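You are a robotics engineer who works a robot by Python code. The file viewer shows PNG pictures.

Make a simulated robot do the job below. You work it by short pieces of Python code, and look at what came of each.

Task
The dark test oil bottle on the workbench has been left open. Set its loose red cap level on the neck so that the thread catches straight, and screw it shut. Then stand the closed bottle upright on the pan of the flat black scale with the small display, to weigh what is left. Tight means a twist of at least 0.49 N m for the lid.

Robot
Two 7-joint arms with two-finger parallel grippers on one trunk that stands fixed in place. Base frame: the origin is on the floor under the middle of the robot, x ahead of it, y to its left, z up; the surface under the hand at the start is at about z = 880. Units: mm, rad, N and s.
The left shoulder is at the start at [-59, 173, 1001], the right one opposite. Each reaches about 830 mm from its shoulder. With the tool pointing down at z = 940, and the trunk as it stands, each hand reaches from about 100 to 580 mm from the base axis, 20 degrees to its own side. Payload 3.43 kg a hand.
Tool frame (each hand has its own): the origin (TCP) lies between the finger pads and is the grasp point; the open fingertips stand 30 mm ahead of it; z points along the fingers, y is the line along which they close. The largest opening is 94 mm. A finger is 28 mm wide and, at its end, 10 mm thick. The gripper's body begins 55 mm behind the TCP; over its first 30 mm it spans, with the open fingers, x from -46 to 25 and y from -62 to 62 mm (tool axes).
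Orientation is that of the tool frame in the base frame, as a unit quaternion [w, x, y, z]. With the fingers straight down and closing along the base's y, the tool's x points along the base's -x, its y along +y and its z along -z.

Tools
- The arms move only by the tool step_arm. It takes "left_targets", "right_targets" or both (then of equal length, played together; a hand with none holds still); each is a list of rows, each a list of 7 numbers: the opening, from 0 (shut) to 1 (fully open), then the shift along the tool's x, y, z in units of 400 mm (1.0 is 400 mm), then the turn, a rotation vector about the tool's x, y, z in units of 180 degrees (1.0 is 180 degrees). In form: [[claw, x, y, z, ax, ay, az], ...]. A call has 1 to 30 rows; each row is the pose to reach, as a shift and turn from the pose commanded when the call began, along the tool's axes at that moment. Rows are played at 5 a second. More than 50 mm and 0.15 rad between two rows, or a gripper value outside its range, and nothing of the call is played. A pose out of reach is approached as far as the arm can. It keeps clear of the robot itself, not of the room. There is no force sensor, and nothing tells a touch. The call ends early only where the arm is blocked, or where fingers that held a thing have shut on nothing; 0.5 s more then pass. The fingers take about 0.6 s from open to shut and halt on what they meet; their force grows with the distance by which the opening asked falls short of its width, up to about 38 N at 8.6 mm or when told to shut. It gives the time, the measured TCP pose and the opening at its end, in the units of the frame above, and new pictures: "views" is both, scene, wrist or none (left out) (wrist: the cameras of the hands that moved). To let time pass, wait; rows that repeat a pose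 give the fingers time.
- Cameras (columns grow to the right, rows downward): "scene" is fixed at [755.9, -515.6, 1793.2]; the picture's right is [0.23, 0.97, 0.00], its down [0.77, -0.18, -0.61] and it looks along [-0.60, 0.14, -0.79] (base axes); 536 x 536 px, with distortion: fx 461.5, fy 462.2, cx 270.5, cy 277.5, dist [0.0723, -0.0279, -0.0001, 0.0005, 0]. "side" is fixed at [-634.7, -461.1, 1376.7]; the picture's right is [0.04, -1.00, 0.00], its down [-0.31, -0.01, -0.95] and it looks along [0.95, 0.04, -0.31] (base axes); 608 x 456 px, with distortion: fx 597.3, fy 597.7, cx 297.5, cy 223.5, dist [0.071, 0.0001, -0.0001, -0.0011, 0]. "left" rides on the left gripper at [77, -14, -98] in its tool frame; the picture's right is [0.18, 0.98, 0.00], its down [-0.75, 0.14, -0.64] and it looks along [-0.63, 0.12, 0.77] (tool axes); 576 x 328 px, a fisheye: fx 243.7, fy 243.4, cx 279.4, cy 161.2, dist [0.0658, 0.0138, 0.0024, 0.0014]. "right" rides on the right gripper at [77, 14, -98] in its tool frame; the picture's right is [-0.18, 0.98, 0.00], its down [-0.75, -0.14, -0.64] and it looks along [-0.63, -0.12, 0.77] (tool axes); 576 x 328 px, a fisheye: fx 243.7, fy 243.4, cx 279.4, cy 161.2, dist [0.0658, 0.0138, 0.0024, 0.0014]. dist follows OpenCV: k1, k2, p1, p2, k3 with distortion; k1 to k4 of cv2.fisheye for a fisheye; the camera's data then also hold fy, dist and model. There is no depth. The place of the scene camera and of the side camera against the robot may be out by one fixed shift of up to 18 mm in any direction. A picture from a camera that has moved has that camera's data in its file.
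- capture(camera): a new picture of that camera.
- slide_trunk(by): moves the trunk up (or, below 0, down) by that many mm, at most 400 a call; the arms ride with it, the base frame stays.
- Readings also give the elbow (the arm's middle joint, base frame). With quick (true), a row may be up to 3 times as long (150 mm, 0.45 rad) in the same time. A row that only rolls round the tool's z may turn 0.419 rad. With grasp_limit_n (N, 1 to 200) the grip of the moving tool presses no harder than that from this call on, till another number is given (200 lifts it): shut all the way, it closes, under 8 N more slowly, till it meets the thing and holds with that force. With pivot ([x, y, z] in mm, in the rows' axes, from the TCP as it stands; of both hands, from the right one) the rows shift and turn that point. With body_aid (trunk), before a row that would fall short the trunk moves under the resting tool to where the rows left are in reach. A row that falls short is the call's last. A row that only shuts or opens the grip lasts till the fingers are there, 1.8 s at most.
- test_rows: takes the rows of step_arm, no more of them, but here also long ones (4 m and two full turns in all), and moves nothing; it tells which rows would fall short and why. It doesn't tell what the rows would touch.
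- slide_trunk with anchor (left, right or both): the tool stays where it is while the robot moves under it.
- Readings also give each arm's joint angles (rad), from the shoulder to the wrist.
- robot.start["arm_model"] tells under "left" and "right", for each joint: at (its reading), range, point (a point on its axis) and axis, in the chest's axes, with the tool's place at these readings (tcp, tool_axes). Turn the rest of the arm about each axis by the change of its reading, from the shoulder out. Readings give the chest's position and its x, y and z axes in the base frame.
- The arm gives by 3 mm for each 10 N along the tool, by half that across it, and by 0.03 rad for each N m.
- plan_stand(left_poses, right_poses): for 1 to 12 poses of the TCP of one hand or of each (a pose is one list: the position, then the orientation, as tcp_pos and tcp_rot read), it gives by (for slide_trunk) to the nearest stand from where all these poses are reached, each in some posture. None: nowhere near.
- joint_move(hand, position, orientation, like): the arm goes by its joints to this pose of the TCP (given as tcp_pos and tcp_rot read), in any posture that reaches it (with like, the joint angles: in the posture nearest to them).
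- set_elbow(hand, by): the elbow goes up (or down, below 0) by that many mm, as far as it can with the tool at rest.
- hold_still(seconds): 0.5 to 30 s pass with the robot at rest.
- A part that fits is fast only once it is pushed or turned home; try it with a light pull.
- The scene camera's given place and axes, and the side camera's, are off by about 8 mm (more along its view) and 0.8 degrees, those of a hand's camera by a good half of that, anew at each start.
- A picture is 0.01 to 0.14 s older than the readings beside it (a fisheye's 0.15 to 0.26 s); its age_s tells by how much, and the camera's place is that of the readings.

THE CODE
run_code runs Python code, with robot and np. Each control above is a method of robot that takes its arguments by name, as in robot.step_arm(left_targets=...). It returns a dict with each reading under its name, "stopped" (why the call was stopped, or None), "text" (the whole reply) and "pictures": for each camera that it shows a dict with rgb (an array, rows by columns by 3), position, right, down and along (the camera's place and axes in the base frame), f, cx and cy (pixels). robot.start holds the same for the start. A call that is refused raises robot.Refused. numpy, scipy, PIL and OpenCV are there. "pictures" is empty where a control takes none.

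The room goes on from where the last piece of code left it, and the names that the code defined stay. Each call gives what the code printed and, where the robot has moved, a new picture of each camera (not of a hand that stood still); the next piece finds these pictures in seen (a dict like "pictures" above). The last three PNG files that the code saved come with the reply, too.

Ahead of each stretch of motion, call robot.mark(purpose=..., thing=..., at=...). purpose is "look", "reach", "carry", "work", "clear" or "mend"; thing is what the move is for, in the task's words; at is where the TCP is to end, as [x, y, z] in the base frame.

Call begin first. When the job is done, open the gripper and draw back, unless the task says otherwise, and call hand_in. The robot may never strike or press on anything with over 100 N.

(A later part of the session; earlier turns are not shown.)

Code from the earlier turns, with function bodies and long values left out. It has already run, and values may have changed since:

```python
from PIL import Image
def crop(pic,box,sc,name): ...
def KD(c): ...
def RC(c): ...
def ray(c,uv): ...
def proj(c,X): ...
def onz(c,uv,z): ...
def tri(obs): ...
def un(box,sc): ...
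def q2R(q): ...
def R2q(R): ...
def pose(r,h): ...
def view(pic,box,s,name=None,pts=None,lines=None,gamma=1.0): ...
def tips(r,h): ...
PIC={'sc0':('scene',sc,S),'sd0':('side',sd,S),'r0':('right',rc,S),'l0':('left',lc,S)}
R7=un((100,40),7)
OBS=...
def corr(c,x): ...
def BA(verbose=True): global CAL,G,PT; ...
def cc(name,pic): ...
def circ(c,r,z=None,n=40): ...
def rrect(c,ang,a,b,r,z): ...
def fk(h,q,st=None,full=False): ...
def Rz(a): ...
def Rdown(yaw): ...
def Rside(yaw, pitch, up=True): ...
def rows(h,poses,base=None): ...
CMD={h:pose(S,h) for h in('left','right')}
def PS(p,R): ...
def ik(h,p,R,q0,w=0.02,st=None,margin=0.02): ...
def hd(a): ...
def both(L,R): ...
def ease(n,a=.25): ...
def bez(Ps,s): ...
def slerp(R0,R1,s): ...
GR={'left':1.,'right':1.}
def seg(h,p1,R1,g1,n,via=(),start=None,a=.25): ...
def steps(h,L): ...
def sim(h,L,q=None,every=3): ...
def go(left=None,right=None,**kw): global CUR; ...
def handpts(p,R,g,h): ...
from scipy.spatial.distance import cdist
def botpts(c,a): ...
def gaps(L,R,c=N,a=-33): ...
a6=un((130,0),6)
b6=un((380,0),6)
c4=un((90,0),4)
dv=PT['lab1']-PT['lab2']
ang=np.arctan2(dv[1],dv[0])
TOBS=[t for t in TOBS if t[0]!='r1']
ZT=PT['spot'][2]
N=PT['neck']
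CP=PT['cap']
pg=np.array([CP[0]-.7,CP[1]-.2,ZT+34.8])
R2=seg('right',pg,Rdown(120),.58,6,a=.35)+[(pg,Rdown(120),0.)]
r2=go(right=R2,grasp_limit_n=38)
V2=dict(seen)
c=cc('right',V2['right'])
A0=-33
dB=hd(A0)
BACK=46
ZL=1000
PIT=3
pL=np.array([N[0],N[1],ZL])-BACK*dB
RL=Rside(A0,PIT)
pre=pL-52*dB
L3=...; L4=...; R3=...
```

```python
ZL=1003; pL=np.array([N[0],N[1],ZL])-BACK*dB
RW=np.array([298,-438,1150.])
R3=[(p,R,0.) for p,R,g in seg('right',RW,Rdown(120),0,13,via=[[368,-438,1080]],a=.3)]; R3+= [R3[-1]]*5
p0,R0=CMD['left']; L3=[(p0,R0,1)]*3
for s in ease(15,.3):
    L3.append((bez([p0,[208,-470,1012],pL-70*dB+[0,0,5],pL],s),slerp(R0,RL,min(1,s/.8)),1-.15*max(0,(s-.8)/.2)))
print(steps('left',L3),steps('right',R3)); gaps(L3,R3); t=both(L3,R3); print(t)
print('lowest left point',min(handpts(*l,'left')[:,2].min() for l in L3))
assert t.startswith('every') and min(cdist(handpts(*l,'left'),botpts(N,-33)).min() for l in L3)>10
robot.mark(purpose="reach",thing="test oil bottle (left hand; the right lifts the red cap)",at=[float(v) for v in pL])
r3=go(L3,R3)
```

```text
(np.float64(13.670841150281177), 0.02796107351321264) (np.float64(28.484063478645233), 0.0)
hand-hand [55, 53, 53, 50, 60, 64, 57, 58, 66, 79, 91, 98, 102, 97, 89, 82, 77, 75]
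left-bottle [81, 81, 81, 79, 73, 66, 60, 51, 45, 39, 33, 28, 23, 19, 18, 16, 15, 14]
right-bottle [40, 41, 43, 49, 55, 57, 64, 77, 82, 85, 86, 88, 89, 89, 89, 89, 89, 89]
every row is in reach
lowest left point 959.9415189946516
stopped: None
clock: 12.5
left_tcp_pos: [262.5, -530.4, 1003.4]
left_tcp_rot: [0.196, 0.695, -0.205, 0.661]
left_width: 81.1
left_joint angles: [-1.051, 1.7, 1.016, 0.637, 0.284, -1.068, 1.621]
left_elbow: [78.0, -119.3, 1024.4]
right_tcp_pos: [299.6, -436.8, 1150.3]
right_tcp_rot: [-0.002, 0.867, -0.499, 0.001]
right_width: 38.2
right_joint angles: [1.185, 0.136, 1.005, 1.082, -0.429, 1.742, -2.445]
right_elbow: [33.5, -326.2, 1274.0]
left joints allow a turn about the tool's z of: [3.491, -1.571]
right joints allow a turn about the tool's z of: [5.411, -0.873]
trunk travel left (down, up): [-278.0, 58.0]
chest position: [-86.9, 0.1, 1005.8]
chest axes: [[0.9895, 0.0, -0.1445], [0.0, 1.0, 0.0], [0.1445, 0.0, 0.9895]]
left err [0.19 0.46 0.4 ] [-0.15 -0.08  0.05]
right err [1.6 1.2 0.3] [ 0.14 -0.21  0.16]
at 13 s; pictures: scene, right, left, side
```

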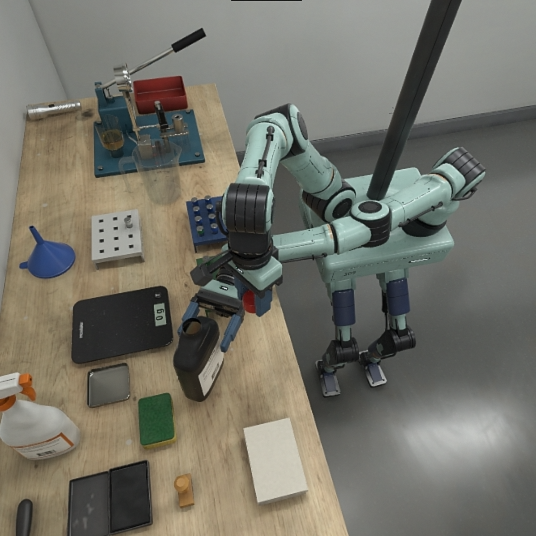

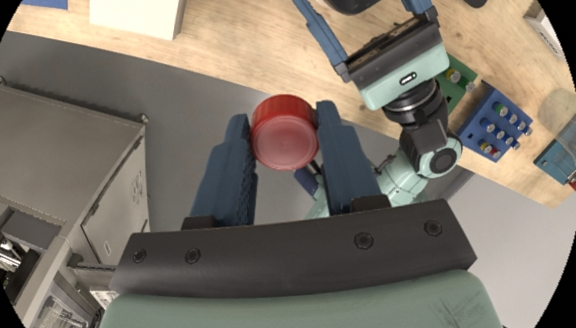

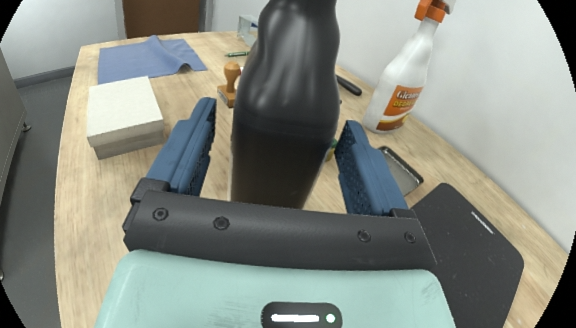

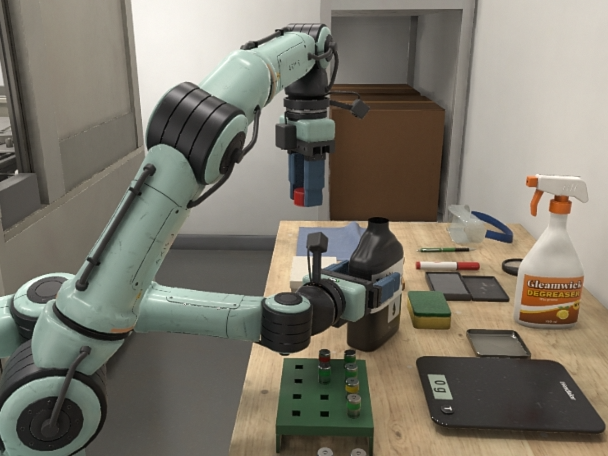

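```python
V3=dict(seen)
c=cc('left',V3['left'])
view(c,(130,0,450,230),4,'a.png',lines=[proj(c,rrect(N,ang,58,25,17,z)) for z in(900,960,1003,1020)]+[proj(c,t) for t in tips(r3,'left')],pts=proj(c,[PT[k] for k in('b1','b2','b3','b4')]))
Lg=(pL,RL,.5)
print('in place',both([Lg]*3,[([N[0],N[1]+40,1140],Rdown(120),0),([N[0],N[1],1132],Rdown(120),0),([N[0],N[1],1104],Rdown(120),0)]))
for W,a in[((262,-505),-48),((270,-515),-45)]:
    Lw=(np.array([W[0],W[1],ZL])-BACK*hd(a),Rside(a,PIT),.53)
    Rs=[([W[0],W[1],1138],Rdown(120),0)]+[([W[0],W[1],1104],Rdown(y),.6) for y in(120,60,0,-60,-120,-190)]
    print(W,both([Lw]*3,Rs[:3])); gaps([Lw]*len(Rs),Rs,[W[0],W[1],0],a); sim('right',Rs,every=6); sim('left',[Lw])
```

```text
in place every row is in reach
(262, -505) every row is in reach
hand-hand [93, 58, 57, 58, 58, 57, 57]
left-bottle [0, 0, 0, 0, 0, 0, 0]
right-bottle [20, 14, 14, 14, 14, 14, 14]
0 [ 262 -505 1138] z [ 0.  0. -1.] q [ 1.36  0.15  0.94  1.04 -0.37  1.71 -2.66] 0.0 el [  25. -338. 1269.] wr [ 262. -505. 1343.]
6 [ 262 -505 1104] z [ 0.  0. -1.] q [ 1.13  0.09  0.58  1.19 -0.26  1.56  2.69] 0.0 el [  26. -324. 1277.] wr [ 262. -505. 1309.]
0 [ 231. -471. 1003.] z [ 0.67 -0.74 -0.05] q [-0.68  1.49  1.02  1.43  0.19 -1.16  1.71] 0.0 el [ 185.  -36. 1052.] wr [  94. -319. 1014.]
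(270, -515) every row is in reach
hand-hand [93, 58, 57, 58, 58, 57, 57]
left-bottle [0, 0, 0, 0, 0, 0, 0]
right-bottle [20, 14, 14, 14, 14, 14, 14]
0 [ 270 -515 1138] z [ 0.  0. -1.] q [ 1.29  0.22  0.96  0.95 -0.46  1.76 -2.64] 0.0 el [  33. -353. 1256.] wr [ 270. -515. 1343.]
6 [ 270 -515 1104] z [ 0.  0. -1.] q [ 1.01  0.14  0.47  1.11 -0.28  1.59  2.69] 0.0 el [  36. -333. 1268.] wr [ 270. -515. 1309.]
0 [ 237. -482. 1003.] z [ 0.71 -0.71 -0.05] q [-0.73  1.52  1.01  1.32  0.21 -1.17  1.71] 0.0 el [ 172.  -51. 1049.] wr [  93. -338. 1014.]
at 13 s; pictures: scene, side, a.png
```

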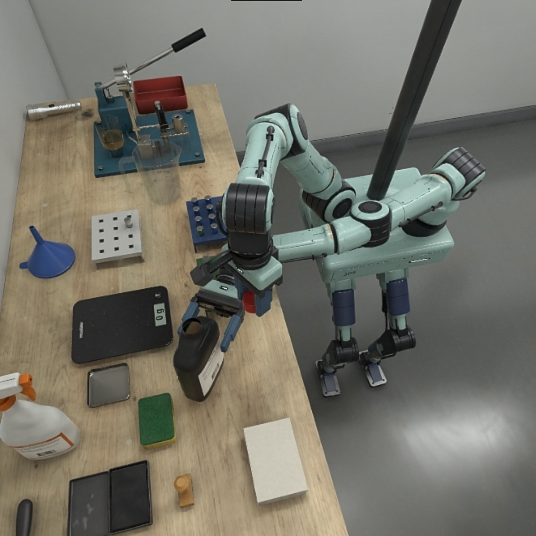

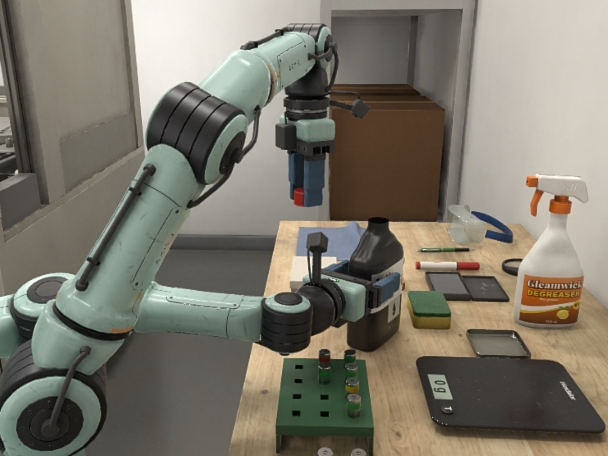

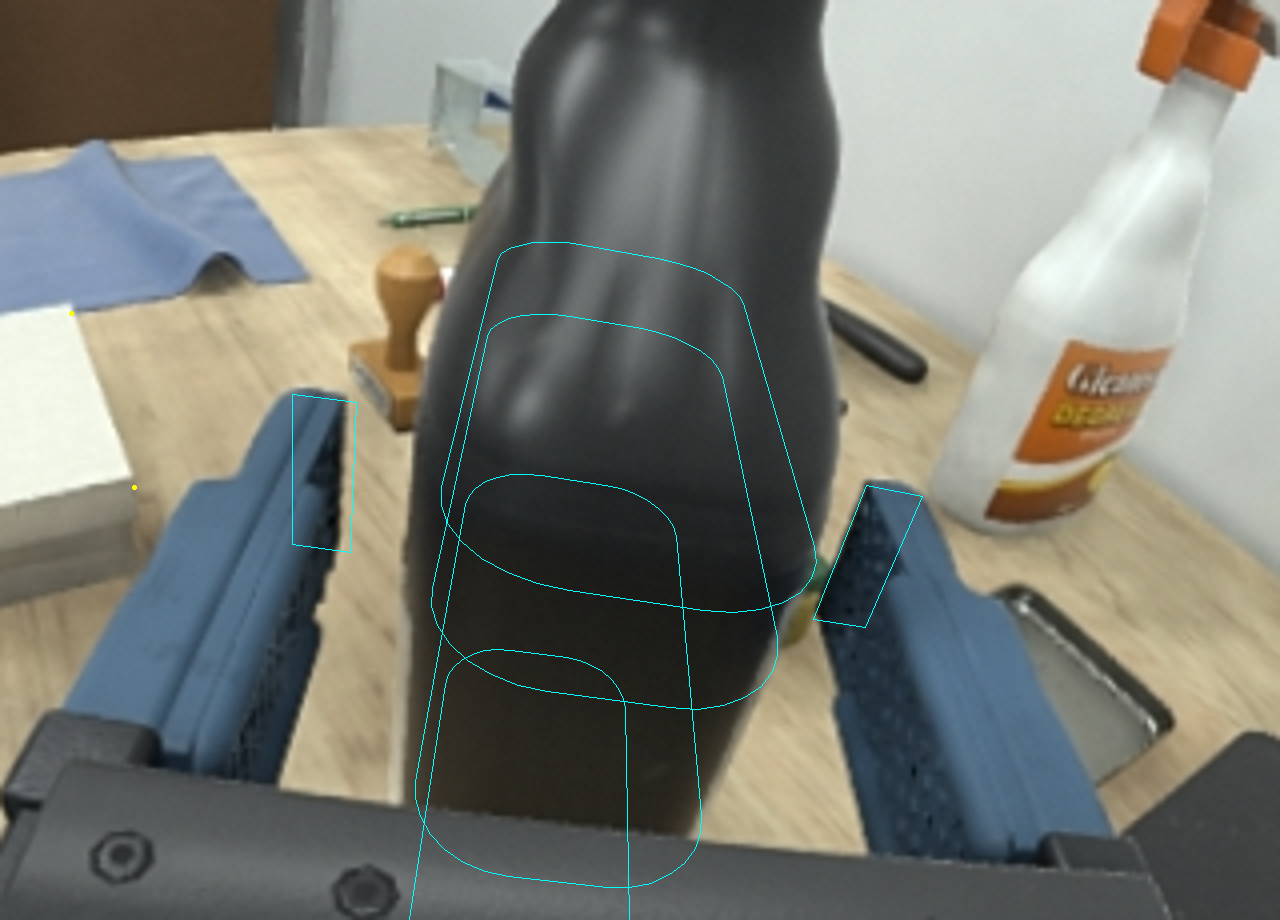

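```python
def hold(h,n,g=None): return [(*CMD[h],GR[h] if g is None else g)]*n
pA=np.array([N[0]-3,N[1]+40,1140.])
R4=seg('right',pA,Rdown(120),0,7,a=.35)
T=R4+seg('right',[N[0],N[1],1131],Rdown(120),0,3,start=R4[-1])+[([N[0],N[1],1115],Rdown(120),0)]+[([N[0],N[1],1104],Rdown(y),0) for y in np.linspace(120,-50,9)]
t=both(hold('left',len(T),.58),T); print(t)
assert t.startswith('every')
robot.mark(purpose="reach",thing="test oil bottle (hold it steady)",at=[float(v) for v in pL])
r4=go(left=hold('left',1,.68)+hold('left',1,0.),grasp_limit_n=35)
robot.mark(purpose="carry",thing="red cap to the bottle's neck",at=[float(v) for v in pA])
r4=go(right=R4)
```

```text
every row is in reach
stopped: None
clock: 13.9
left_tcp_pos: [262.5, -530.4, 1003.3]
left_tcp_rot: [0.196, 0.695, -0.205, 0.661]
left_width: 56.4
left_joint angles: [-1.051, 1.7, 1.016, 0.637, 0.284, -1.068, 1.623]
left_elbow: [78.0, -119.3, 1024.4]
right_tcp_pos: [299.5, -436.8, 1150.3]
right_tcp_rot: [-0.002, 0.867, -0.499, 0.001]
right_width: 38.2
right_joint angles: [1.185, 0.136, 1.005, 1.082, -0.429, 1.742, -2.445]
right_elbow: [33.5, -326.2, 1274.0]
left joints allow a turn about the tool's z of: [3.491, -1.571]
trunk travel left (down, up): [-278.0, 58.0]
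chest position: [-86.9, 0.1, 1005.8]
chest axes: [[0.9895, 0.0, -0.1445], [0.0, 1.0, 0.0], [0.1445, 0.0, 0.9895]]
left err [0.19 0.46 0.3 ] [-0.15 -0.08  0.05]
right err [1.5 1.2 0.3] [ 0.14 -0.21  0.16]
stopped: None
clock: 15.8
left_tcp_pos: [262.5, -530.4, 1003.3]
left_tcp_rot: [0.195, 0.695, -0.205, 0.661]
left_width: 56.4
left_joint angles: [-1.051, 1.698, 1.016, 0.637, 0.284, -1.066, 1.621]
left_elbow: [78.0, -119.3, 1024.4]
right_tcp_pos: [299.5, -516.1, 1140.1]
right_tcp_rot: [-0.002, 0.867, -0.499, 0.001]
right_width: 38.2
right_joint angles: [1.087, 0.361, 1.004, 0.759, -0.658, 1.878, -2.569]
right_elbow: [63.7, -368.6, 1224.7]
right joints allow a turn about the tool's z of: [5.76, -0.524]
trunk travel left (down, up): [-278.0, 58.0]
chest position: [-87.1, 0.1, 1005.3]
chest axes: [[0.9895, 0.0, -0.1449], [0.0, 1.0, 0.0], [0.1449, 0.0, 0.9895]]
left err [0.19 0.46 0.3 ] [-0.07 -0.11  0.13]
right err [ 1.61 -0.19  0.1 ] [ 0.14 -0.21  0.16]
at 16 s; pictures: scene, right, left, side
```

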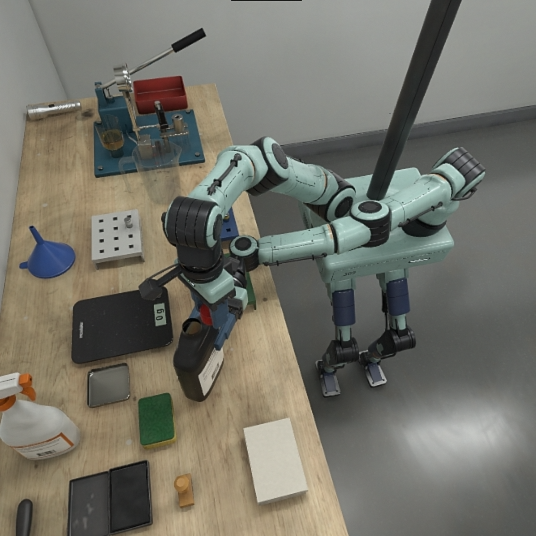

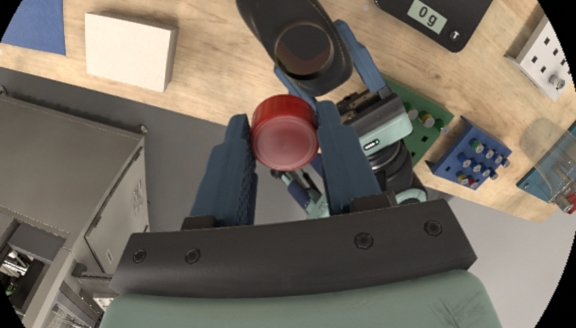

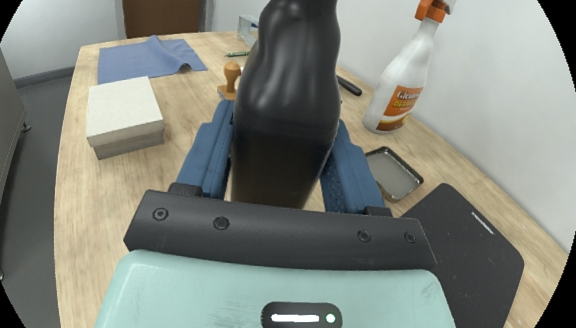

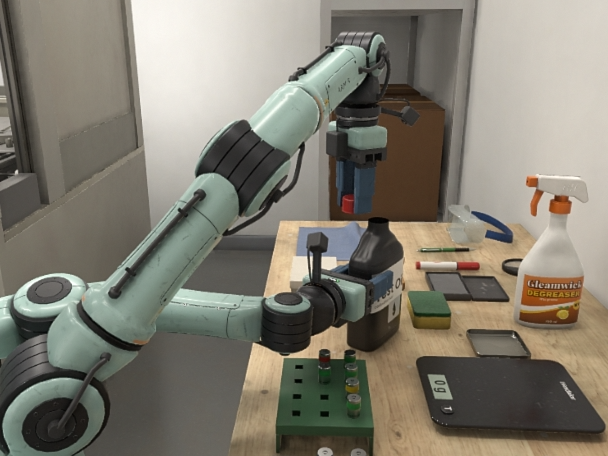

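```python
V4=dict(seen)
def capshape(r,off=(0,0),top=13.8,h=21.3,rad=19.2):
    p,R=pose(r,'right'); return [p+circ([off[0],off[1],z],rad)@R.T for z in(top,top+h)]
sh=[circ(N,16.5),circ(N,16.5,N[2]-16)]+capshape(r4)
c=cc('right',V4['right']); view(c,(225,0,365,180),7,'a.png',lines=[proj(c,s) for s in sh],gamma=.6)
c=cc('side',V4['side']); view(c,(325,175,410,255),12,'b.png',lines=[proj(c,s) for s in sh],gamma=.7)
c=cc('scene',V4['scene']); view(c,(165,285,245,365),12,'c.png',lines=[proj(c,s) for s in sh],gamma=.6)
```

```text
at 16 s; pictures: a.png, b.png, c.png
```

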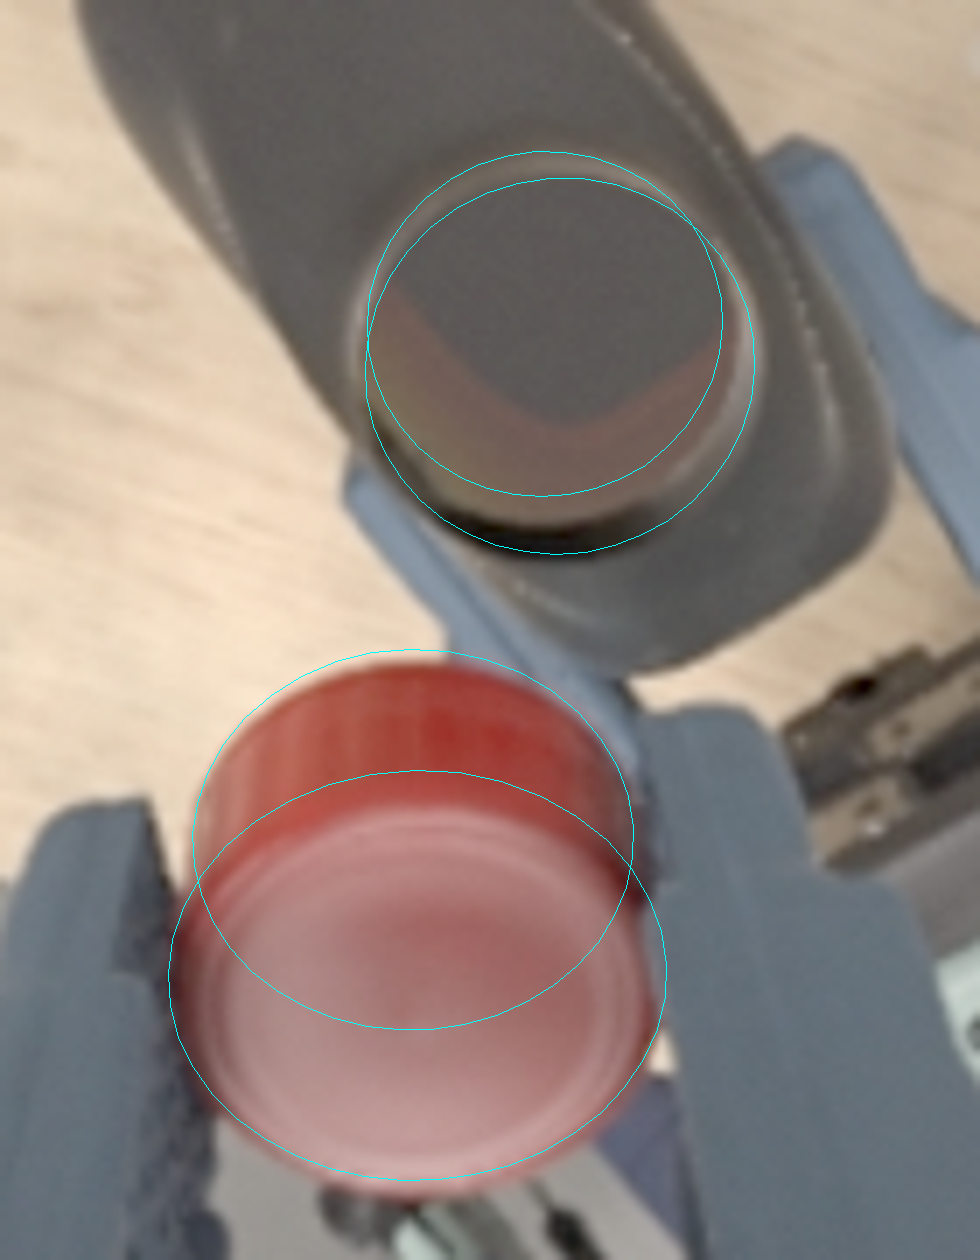

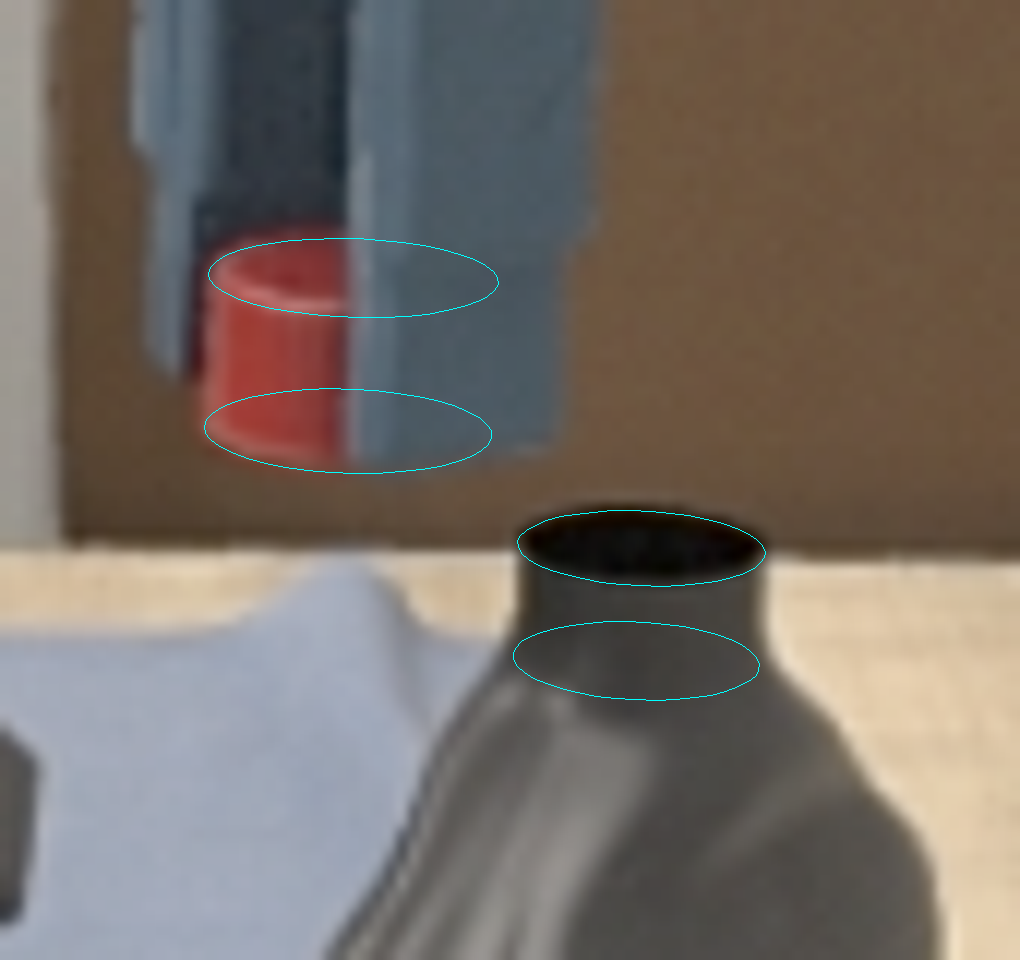

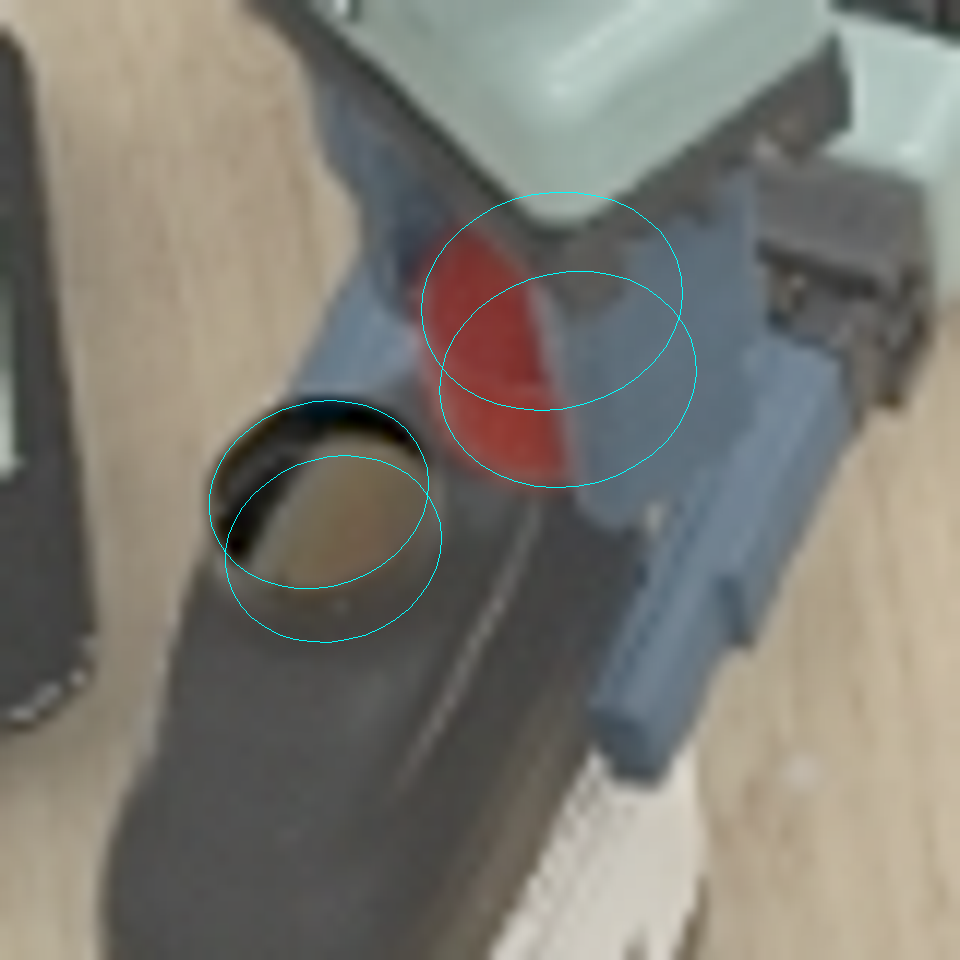

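```python
NK=np.array([301.1,-555.4,1088.8]); OFF=np.array([-1.1,-.3,0])
def tcp_for(z,yaw,adj=(0,0)): 
    return np.array([NK[0]+adj[0],NK[1]+adj[1],z])-Rdown(yaw)@OFF
pB=tcp_for(1127.5,120,(-.7,0))
R5=seg('right',pB,Rdown(120),0,7,via=[[pB[0],pB[1],1138]],a=.4)
t=both(hold('left',7,.6),R5); print(t); assert t.startswith('every')
robot.mark(purpose="carry",thing="red cap onto the bottle's neck",at=[float(v) for v in pB])
r5=go(right=R5)
def show(r,V=None,g=.65,extra=()):
    V=V or {k:robot.capture(camera=k)['pictures'][k] for k in('right','side','scene')}
    sh=[circ(NK,16.7),circ(NK,16.7,NK[2]-16)]+capshape(r,OFF,13.3,21.8)+list(extra)
    c=cc('right',V['right']); view(c,(205,20,375,190),6,'a.png',lines=[proj(c,s) for s in sh],gamma=g)
    c=cc('side',V['side']); view(c,(340,180,420,260),12,'b.png',lines=[proj(c,s) for s in sh],gamma=g)
    c=cc('scene',V['scene']); view(c,(155,285,235,365),12,'c.png',lines=[proj(c,s) for s in sh],gamma=g)
    p,R=pose(r,'right'); print('cap rim - neck rim',p+R@(OFF+[0,0,35.1])-NK)
    return V
V5=show(r5)
```

```text
every row is in reach
stopped: None
clock: 17.6
left_tcp_pos: [262.2, -530.9, 1003.4]
left_tcp_rot: [0.194, 0.694, -0.207, 0.661]
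left_width: 56.4
left_joint angles: [-1.056, 1.703, 1.016, 0.62, 0.288, -1.056, 1.613]
left_elbow: [73.6, -119.9, 1025.5]
right_tcp_pos: [300.3, -552.1, 1135.9]
right_tcp_rot: [0.0, 0.867, -0.499, 0.004]
right_width: 38.2
right_joint angles: [0.881, 0.522, 0.909, 0.396, -0.836, 2.009, -2.73]
right_elbow: [105.1, -380.1, 1188.2]
right joints allow a turn about the tool's z of: [5.76, -0.175]
trunk travel left (down, up): [-278.0, 58.0]
chest position: [-88.9, 0.5, 1006.2]
chest axes: [[0.9895, -0.0002, -0.1444], [0.0, 1.0, -0.0011], [0.1444, 0.001, 0.9895]]
left err [-0.11 -0.04  0.4 ] [ 0.14 -0.25  0.02]
right err [-0.39  4.4   8.4 ] [-0.23 -0.4   0.16]
cap rim - neck rim [-0.85  4.26 11.99]
at 18 s; pictures: scene, right, left, side, a.png, b.png, c.png
```

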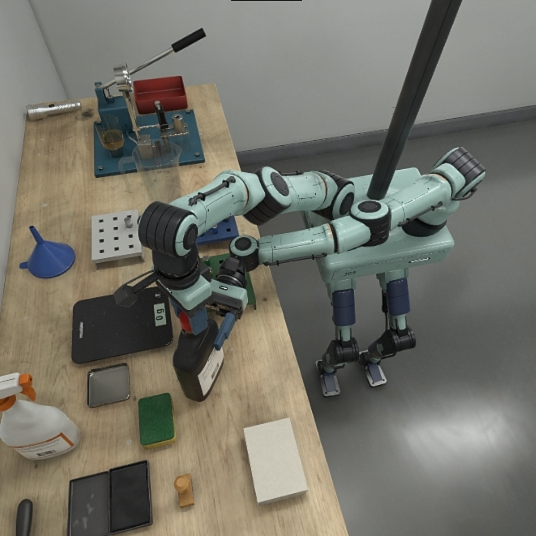

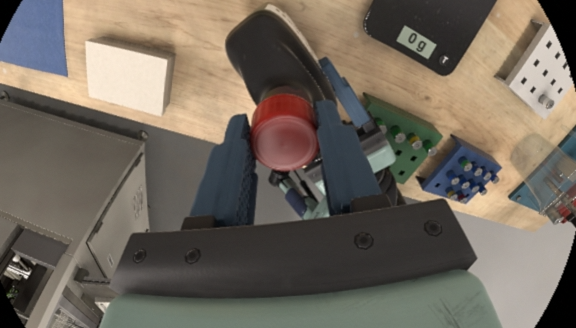

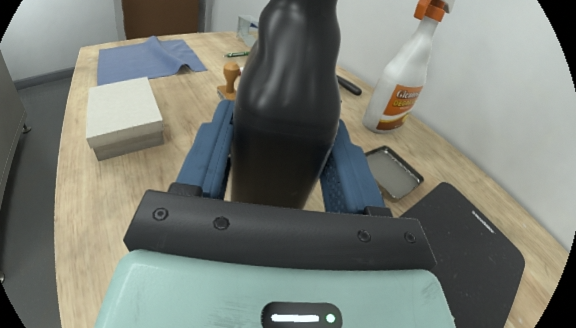

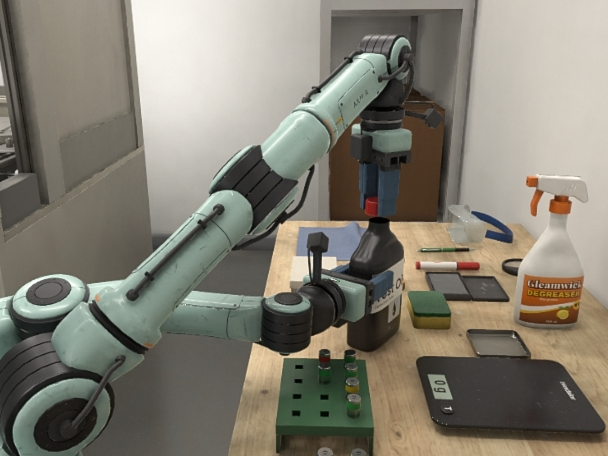

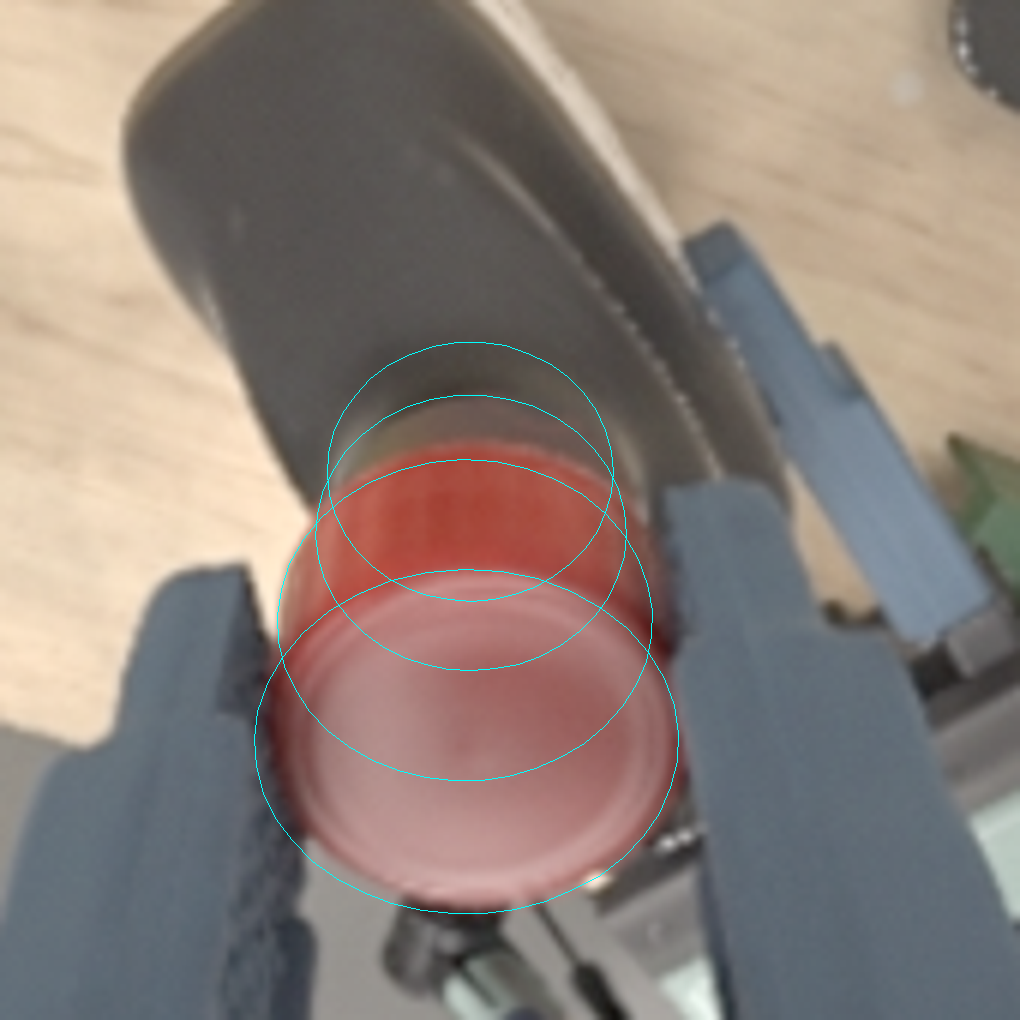

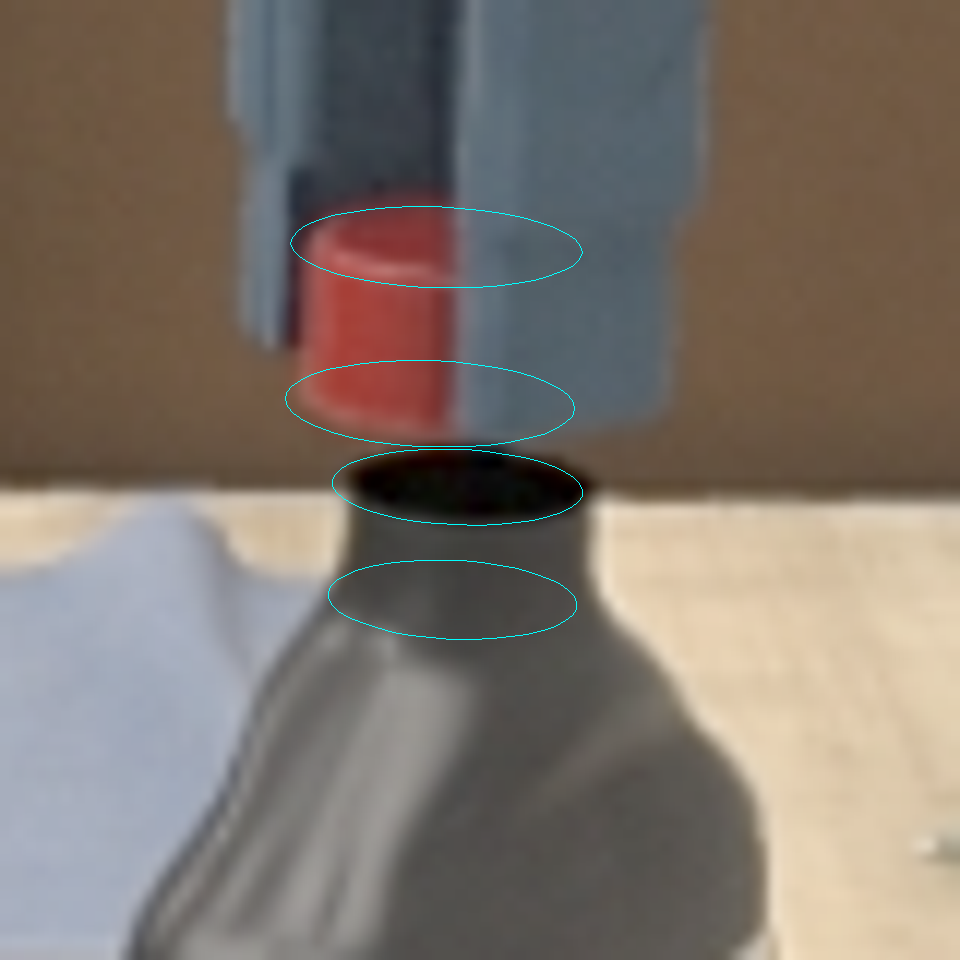

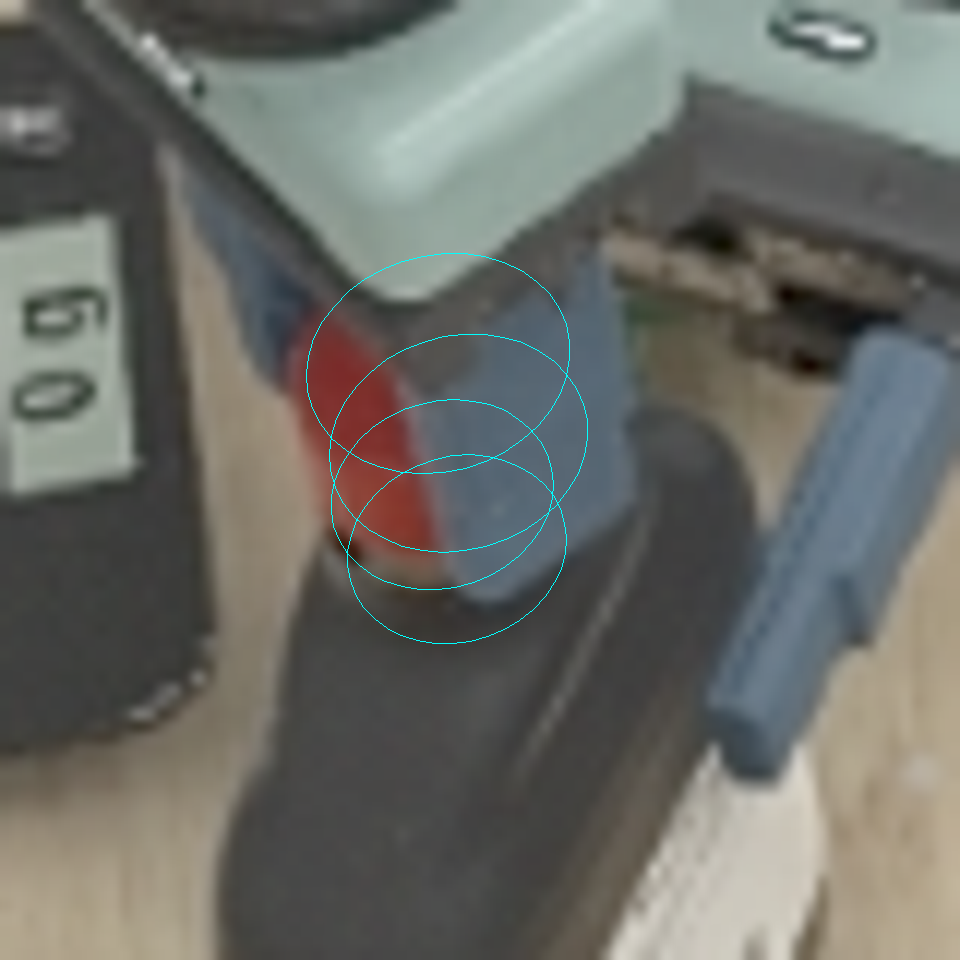

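```python
rr=robot.capture(camera='right'); print(rr['text']); print([k for k in rr], [k for k in r5])
for nm,V in(('V5',V5['right']),('seen',seen['right']),('now',rr['pictures']['right']),('V4',V4['right'])): print(nm,V['position'],V['along'],V['age_s'])
q5=np.array(r5['right_joint angles'])
for nm,r in(('r4',r4),('r5',r5)):
    print(nm,'fk-meas',fk('right',r['right_joint angles'],r)[0]-r['right_tcp_pos'], fk('left',r['left_joint angles'],r)[0]-r['left_tcp_pos'])
d=fk('right',r4['right_joint angles'],r4)[0]-r4['right_tcp_pos']
q,e=ik('right',pB+d,Rdown(120),q5,w=2,st=r4,margin=0); np.set_printoptions(precision=3); print(q,e,q5-q)
def pair(ps,box,s,name,g=.65):
    ims=[view(p,box,s,gamma=g) for p in ps]; W=Image.new('RGB',(sum(i.width for i in ims),ims[0].height)); x=0
    for i in ims: W.paste(i,(x,0)); x+=i.width
    W.save(name)
pair([V4['right'],rr['pictures']['right']],(225,70,345,190),7,'a.png')
pair([V4['side'],seen['side']],(330,180,410,260),10,'b.png',.5)
view(seen['side'],(0,20,450,380),3,'c.png')
```

```text
taken
['stopped', 'text', 'taken', 'pictures'] ['stopped', 'text', 'clock', 'left_tcp_pos', 'left_tcp_rot', 'left_width', 'left_joint angles', 'left_elbow', 'right_tcp_pos', 'right_tcp_rot', 'right_width', 'right_joint angles', 'right_elbow', "right joints allow a turn about the tool's z of", 'trunk travel left (down, up)', 'chest position', 'chest axes', 'pictures']
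V5 [ 324.6 -626.7 1234.2] [-0.21  0.6  -0.77] 0.249
seen [ 324.6 -626.7 1234.2] [-0.21  0.6  -0.77] 0.249
now [ 324.6 -626.7 1234.2] [-0.21  0.6  -0.77] 0.249
V4 [ 324.7 -589.7 1238.1] [-0.21  0.61 -0.77] 0.233
r4 fk-meas [0.14 0.37 0.04] [ 0.78 -0.01  1.72]
r5 fk-meas [-0.45 -0.64  0.06] [0.56 0.18 1.81]
[ 0.919  0.516  0.918  0.444 -0.815  1.984 -2.715] 0.014295920007179072 [-0.038  0.006 -0.009 -0.048 -0.021  0.025 -0.015]
at 18 s; pictures: a.png, b.png, c.png
```

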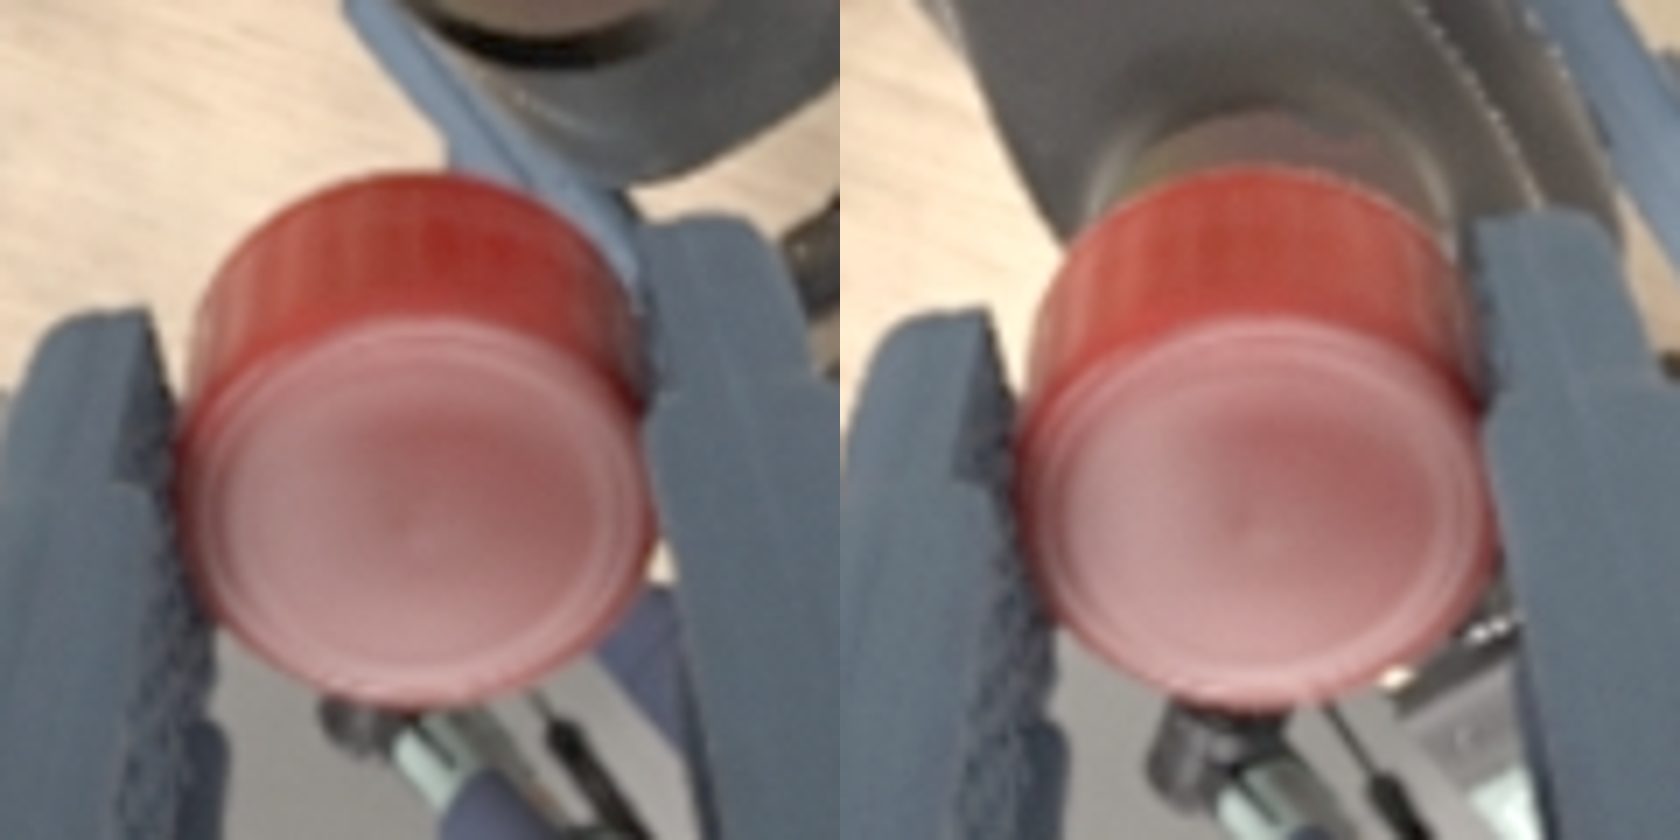

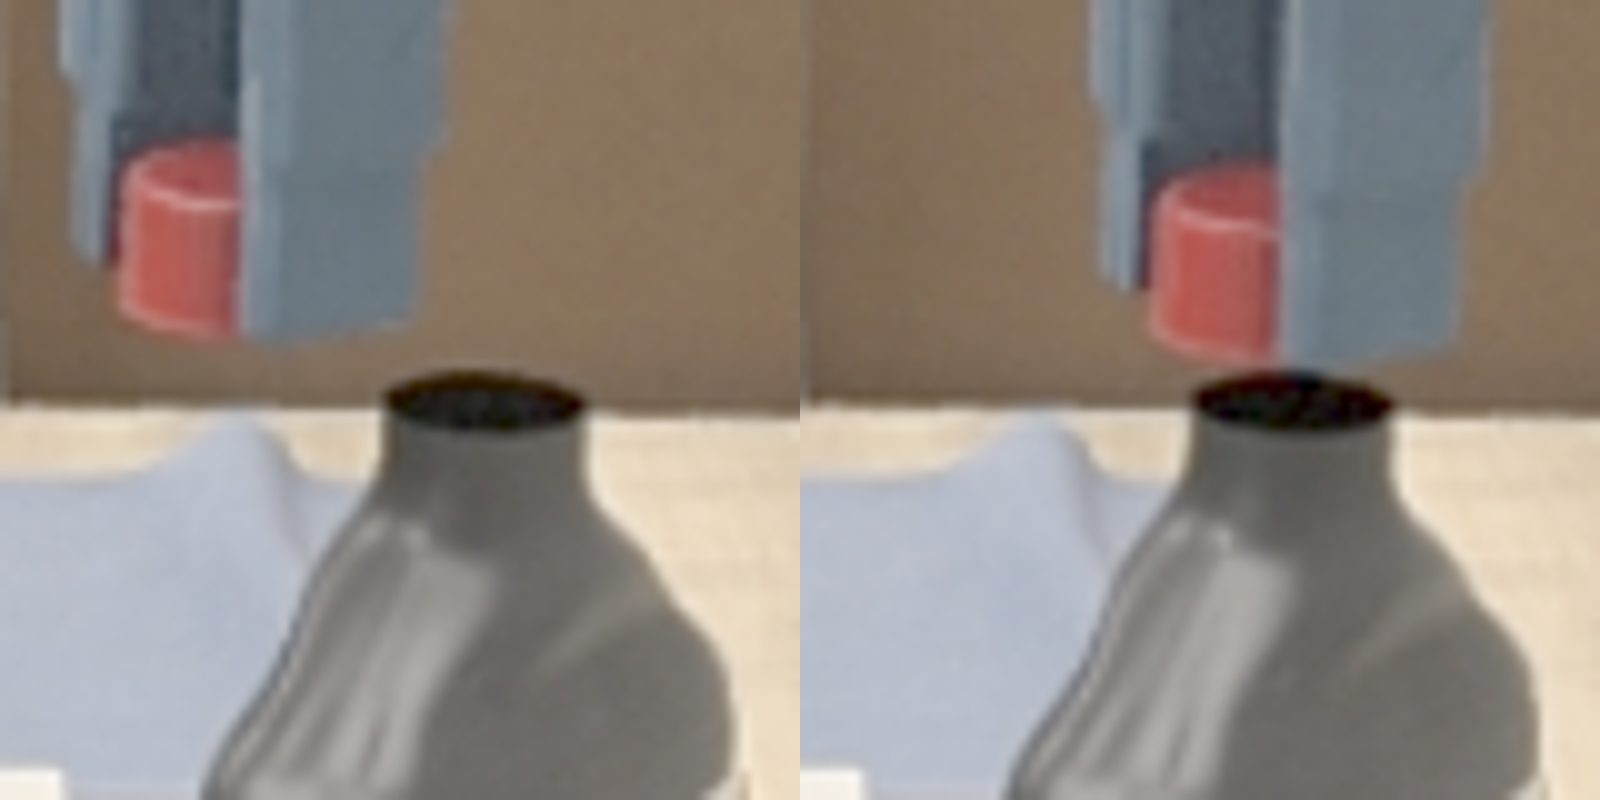

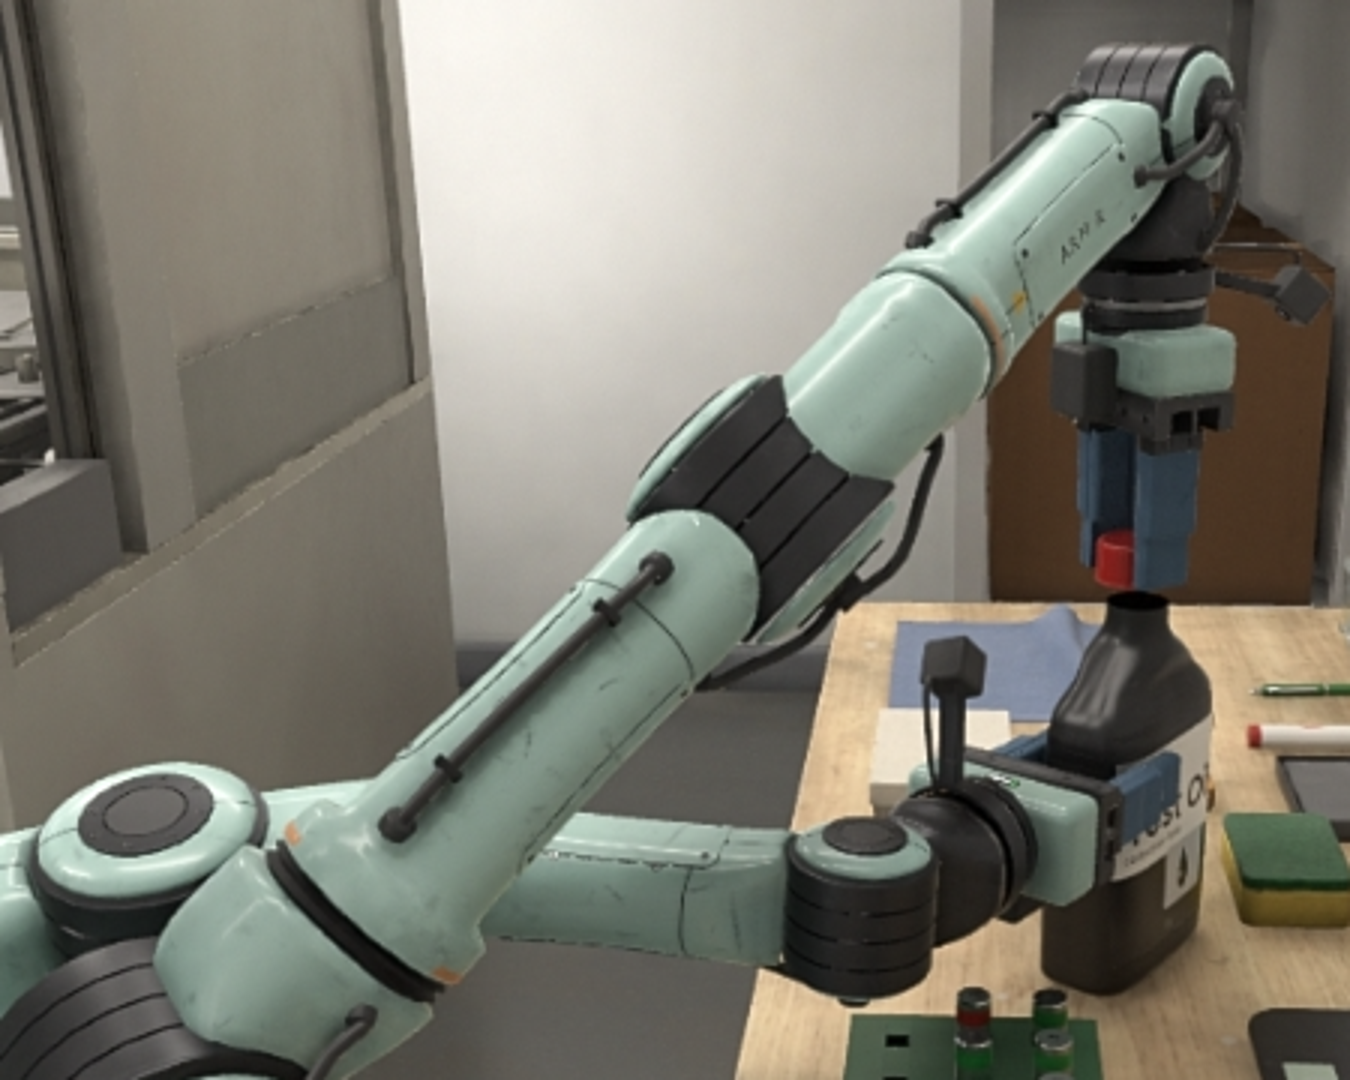

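```python
def avg(cam,n=8):
    ps=[robot.capture(camera=cam)['pictures'][cam] for _ in range(n)]
    d=dict(ps[0]); d['rgb']=np.mean([p['rgb'].astype(float) for p in ps],0).round().astype(np.uint8); return d
aS,aD,aR=avg('scene'),avg('side'),avg('right')
view(aS,(200,150,420,310),7,'a.png',gamma=.7)
def stretch(p,lo,hi):
    d=dict(p); d['rgb']=np.clip((p['rgb'].astype(float)-lo)/(hi-lo)*255,0,255).astype(np.uint8); return d
pair([stretch(V3['side'],10,110),stretch(aD,10,110)],(350,190,410,250),13,'b.png',1)
pair([stretch(V4['right'],10,130),stretch(aR,10,130)],(240,5,350,135),7,'c.png',1)
```

```text
at 18 s; pictures: a.png, b.png, c.png
```

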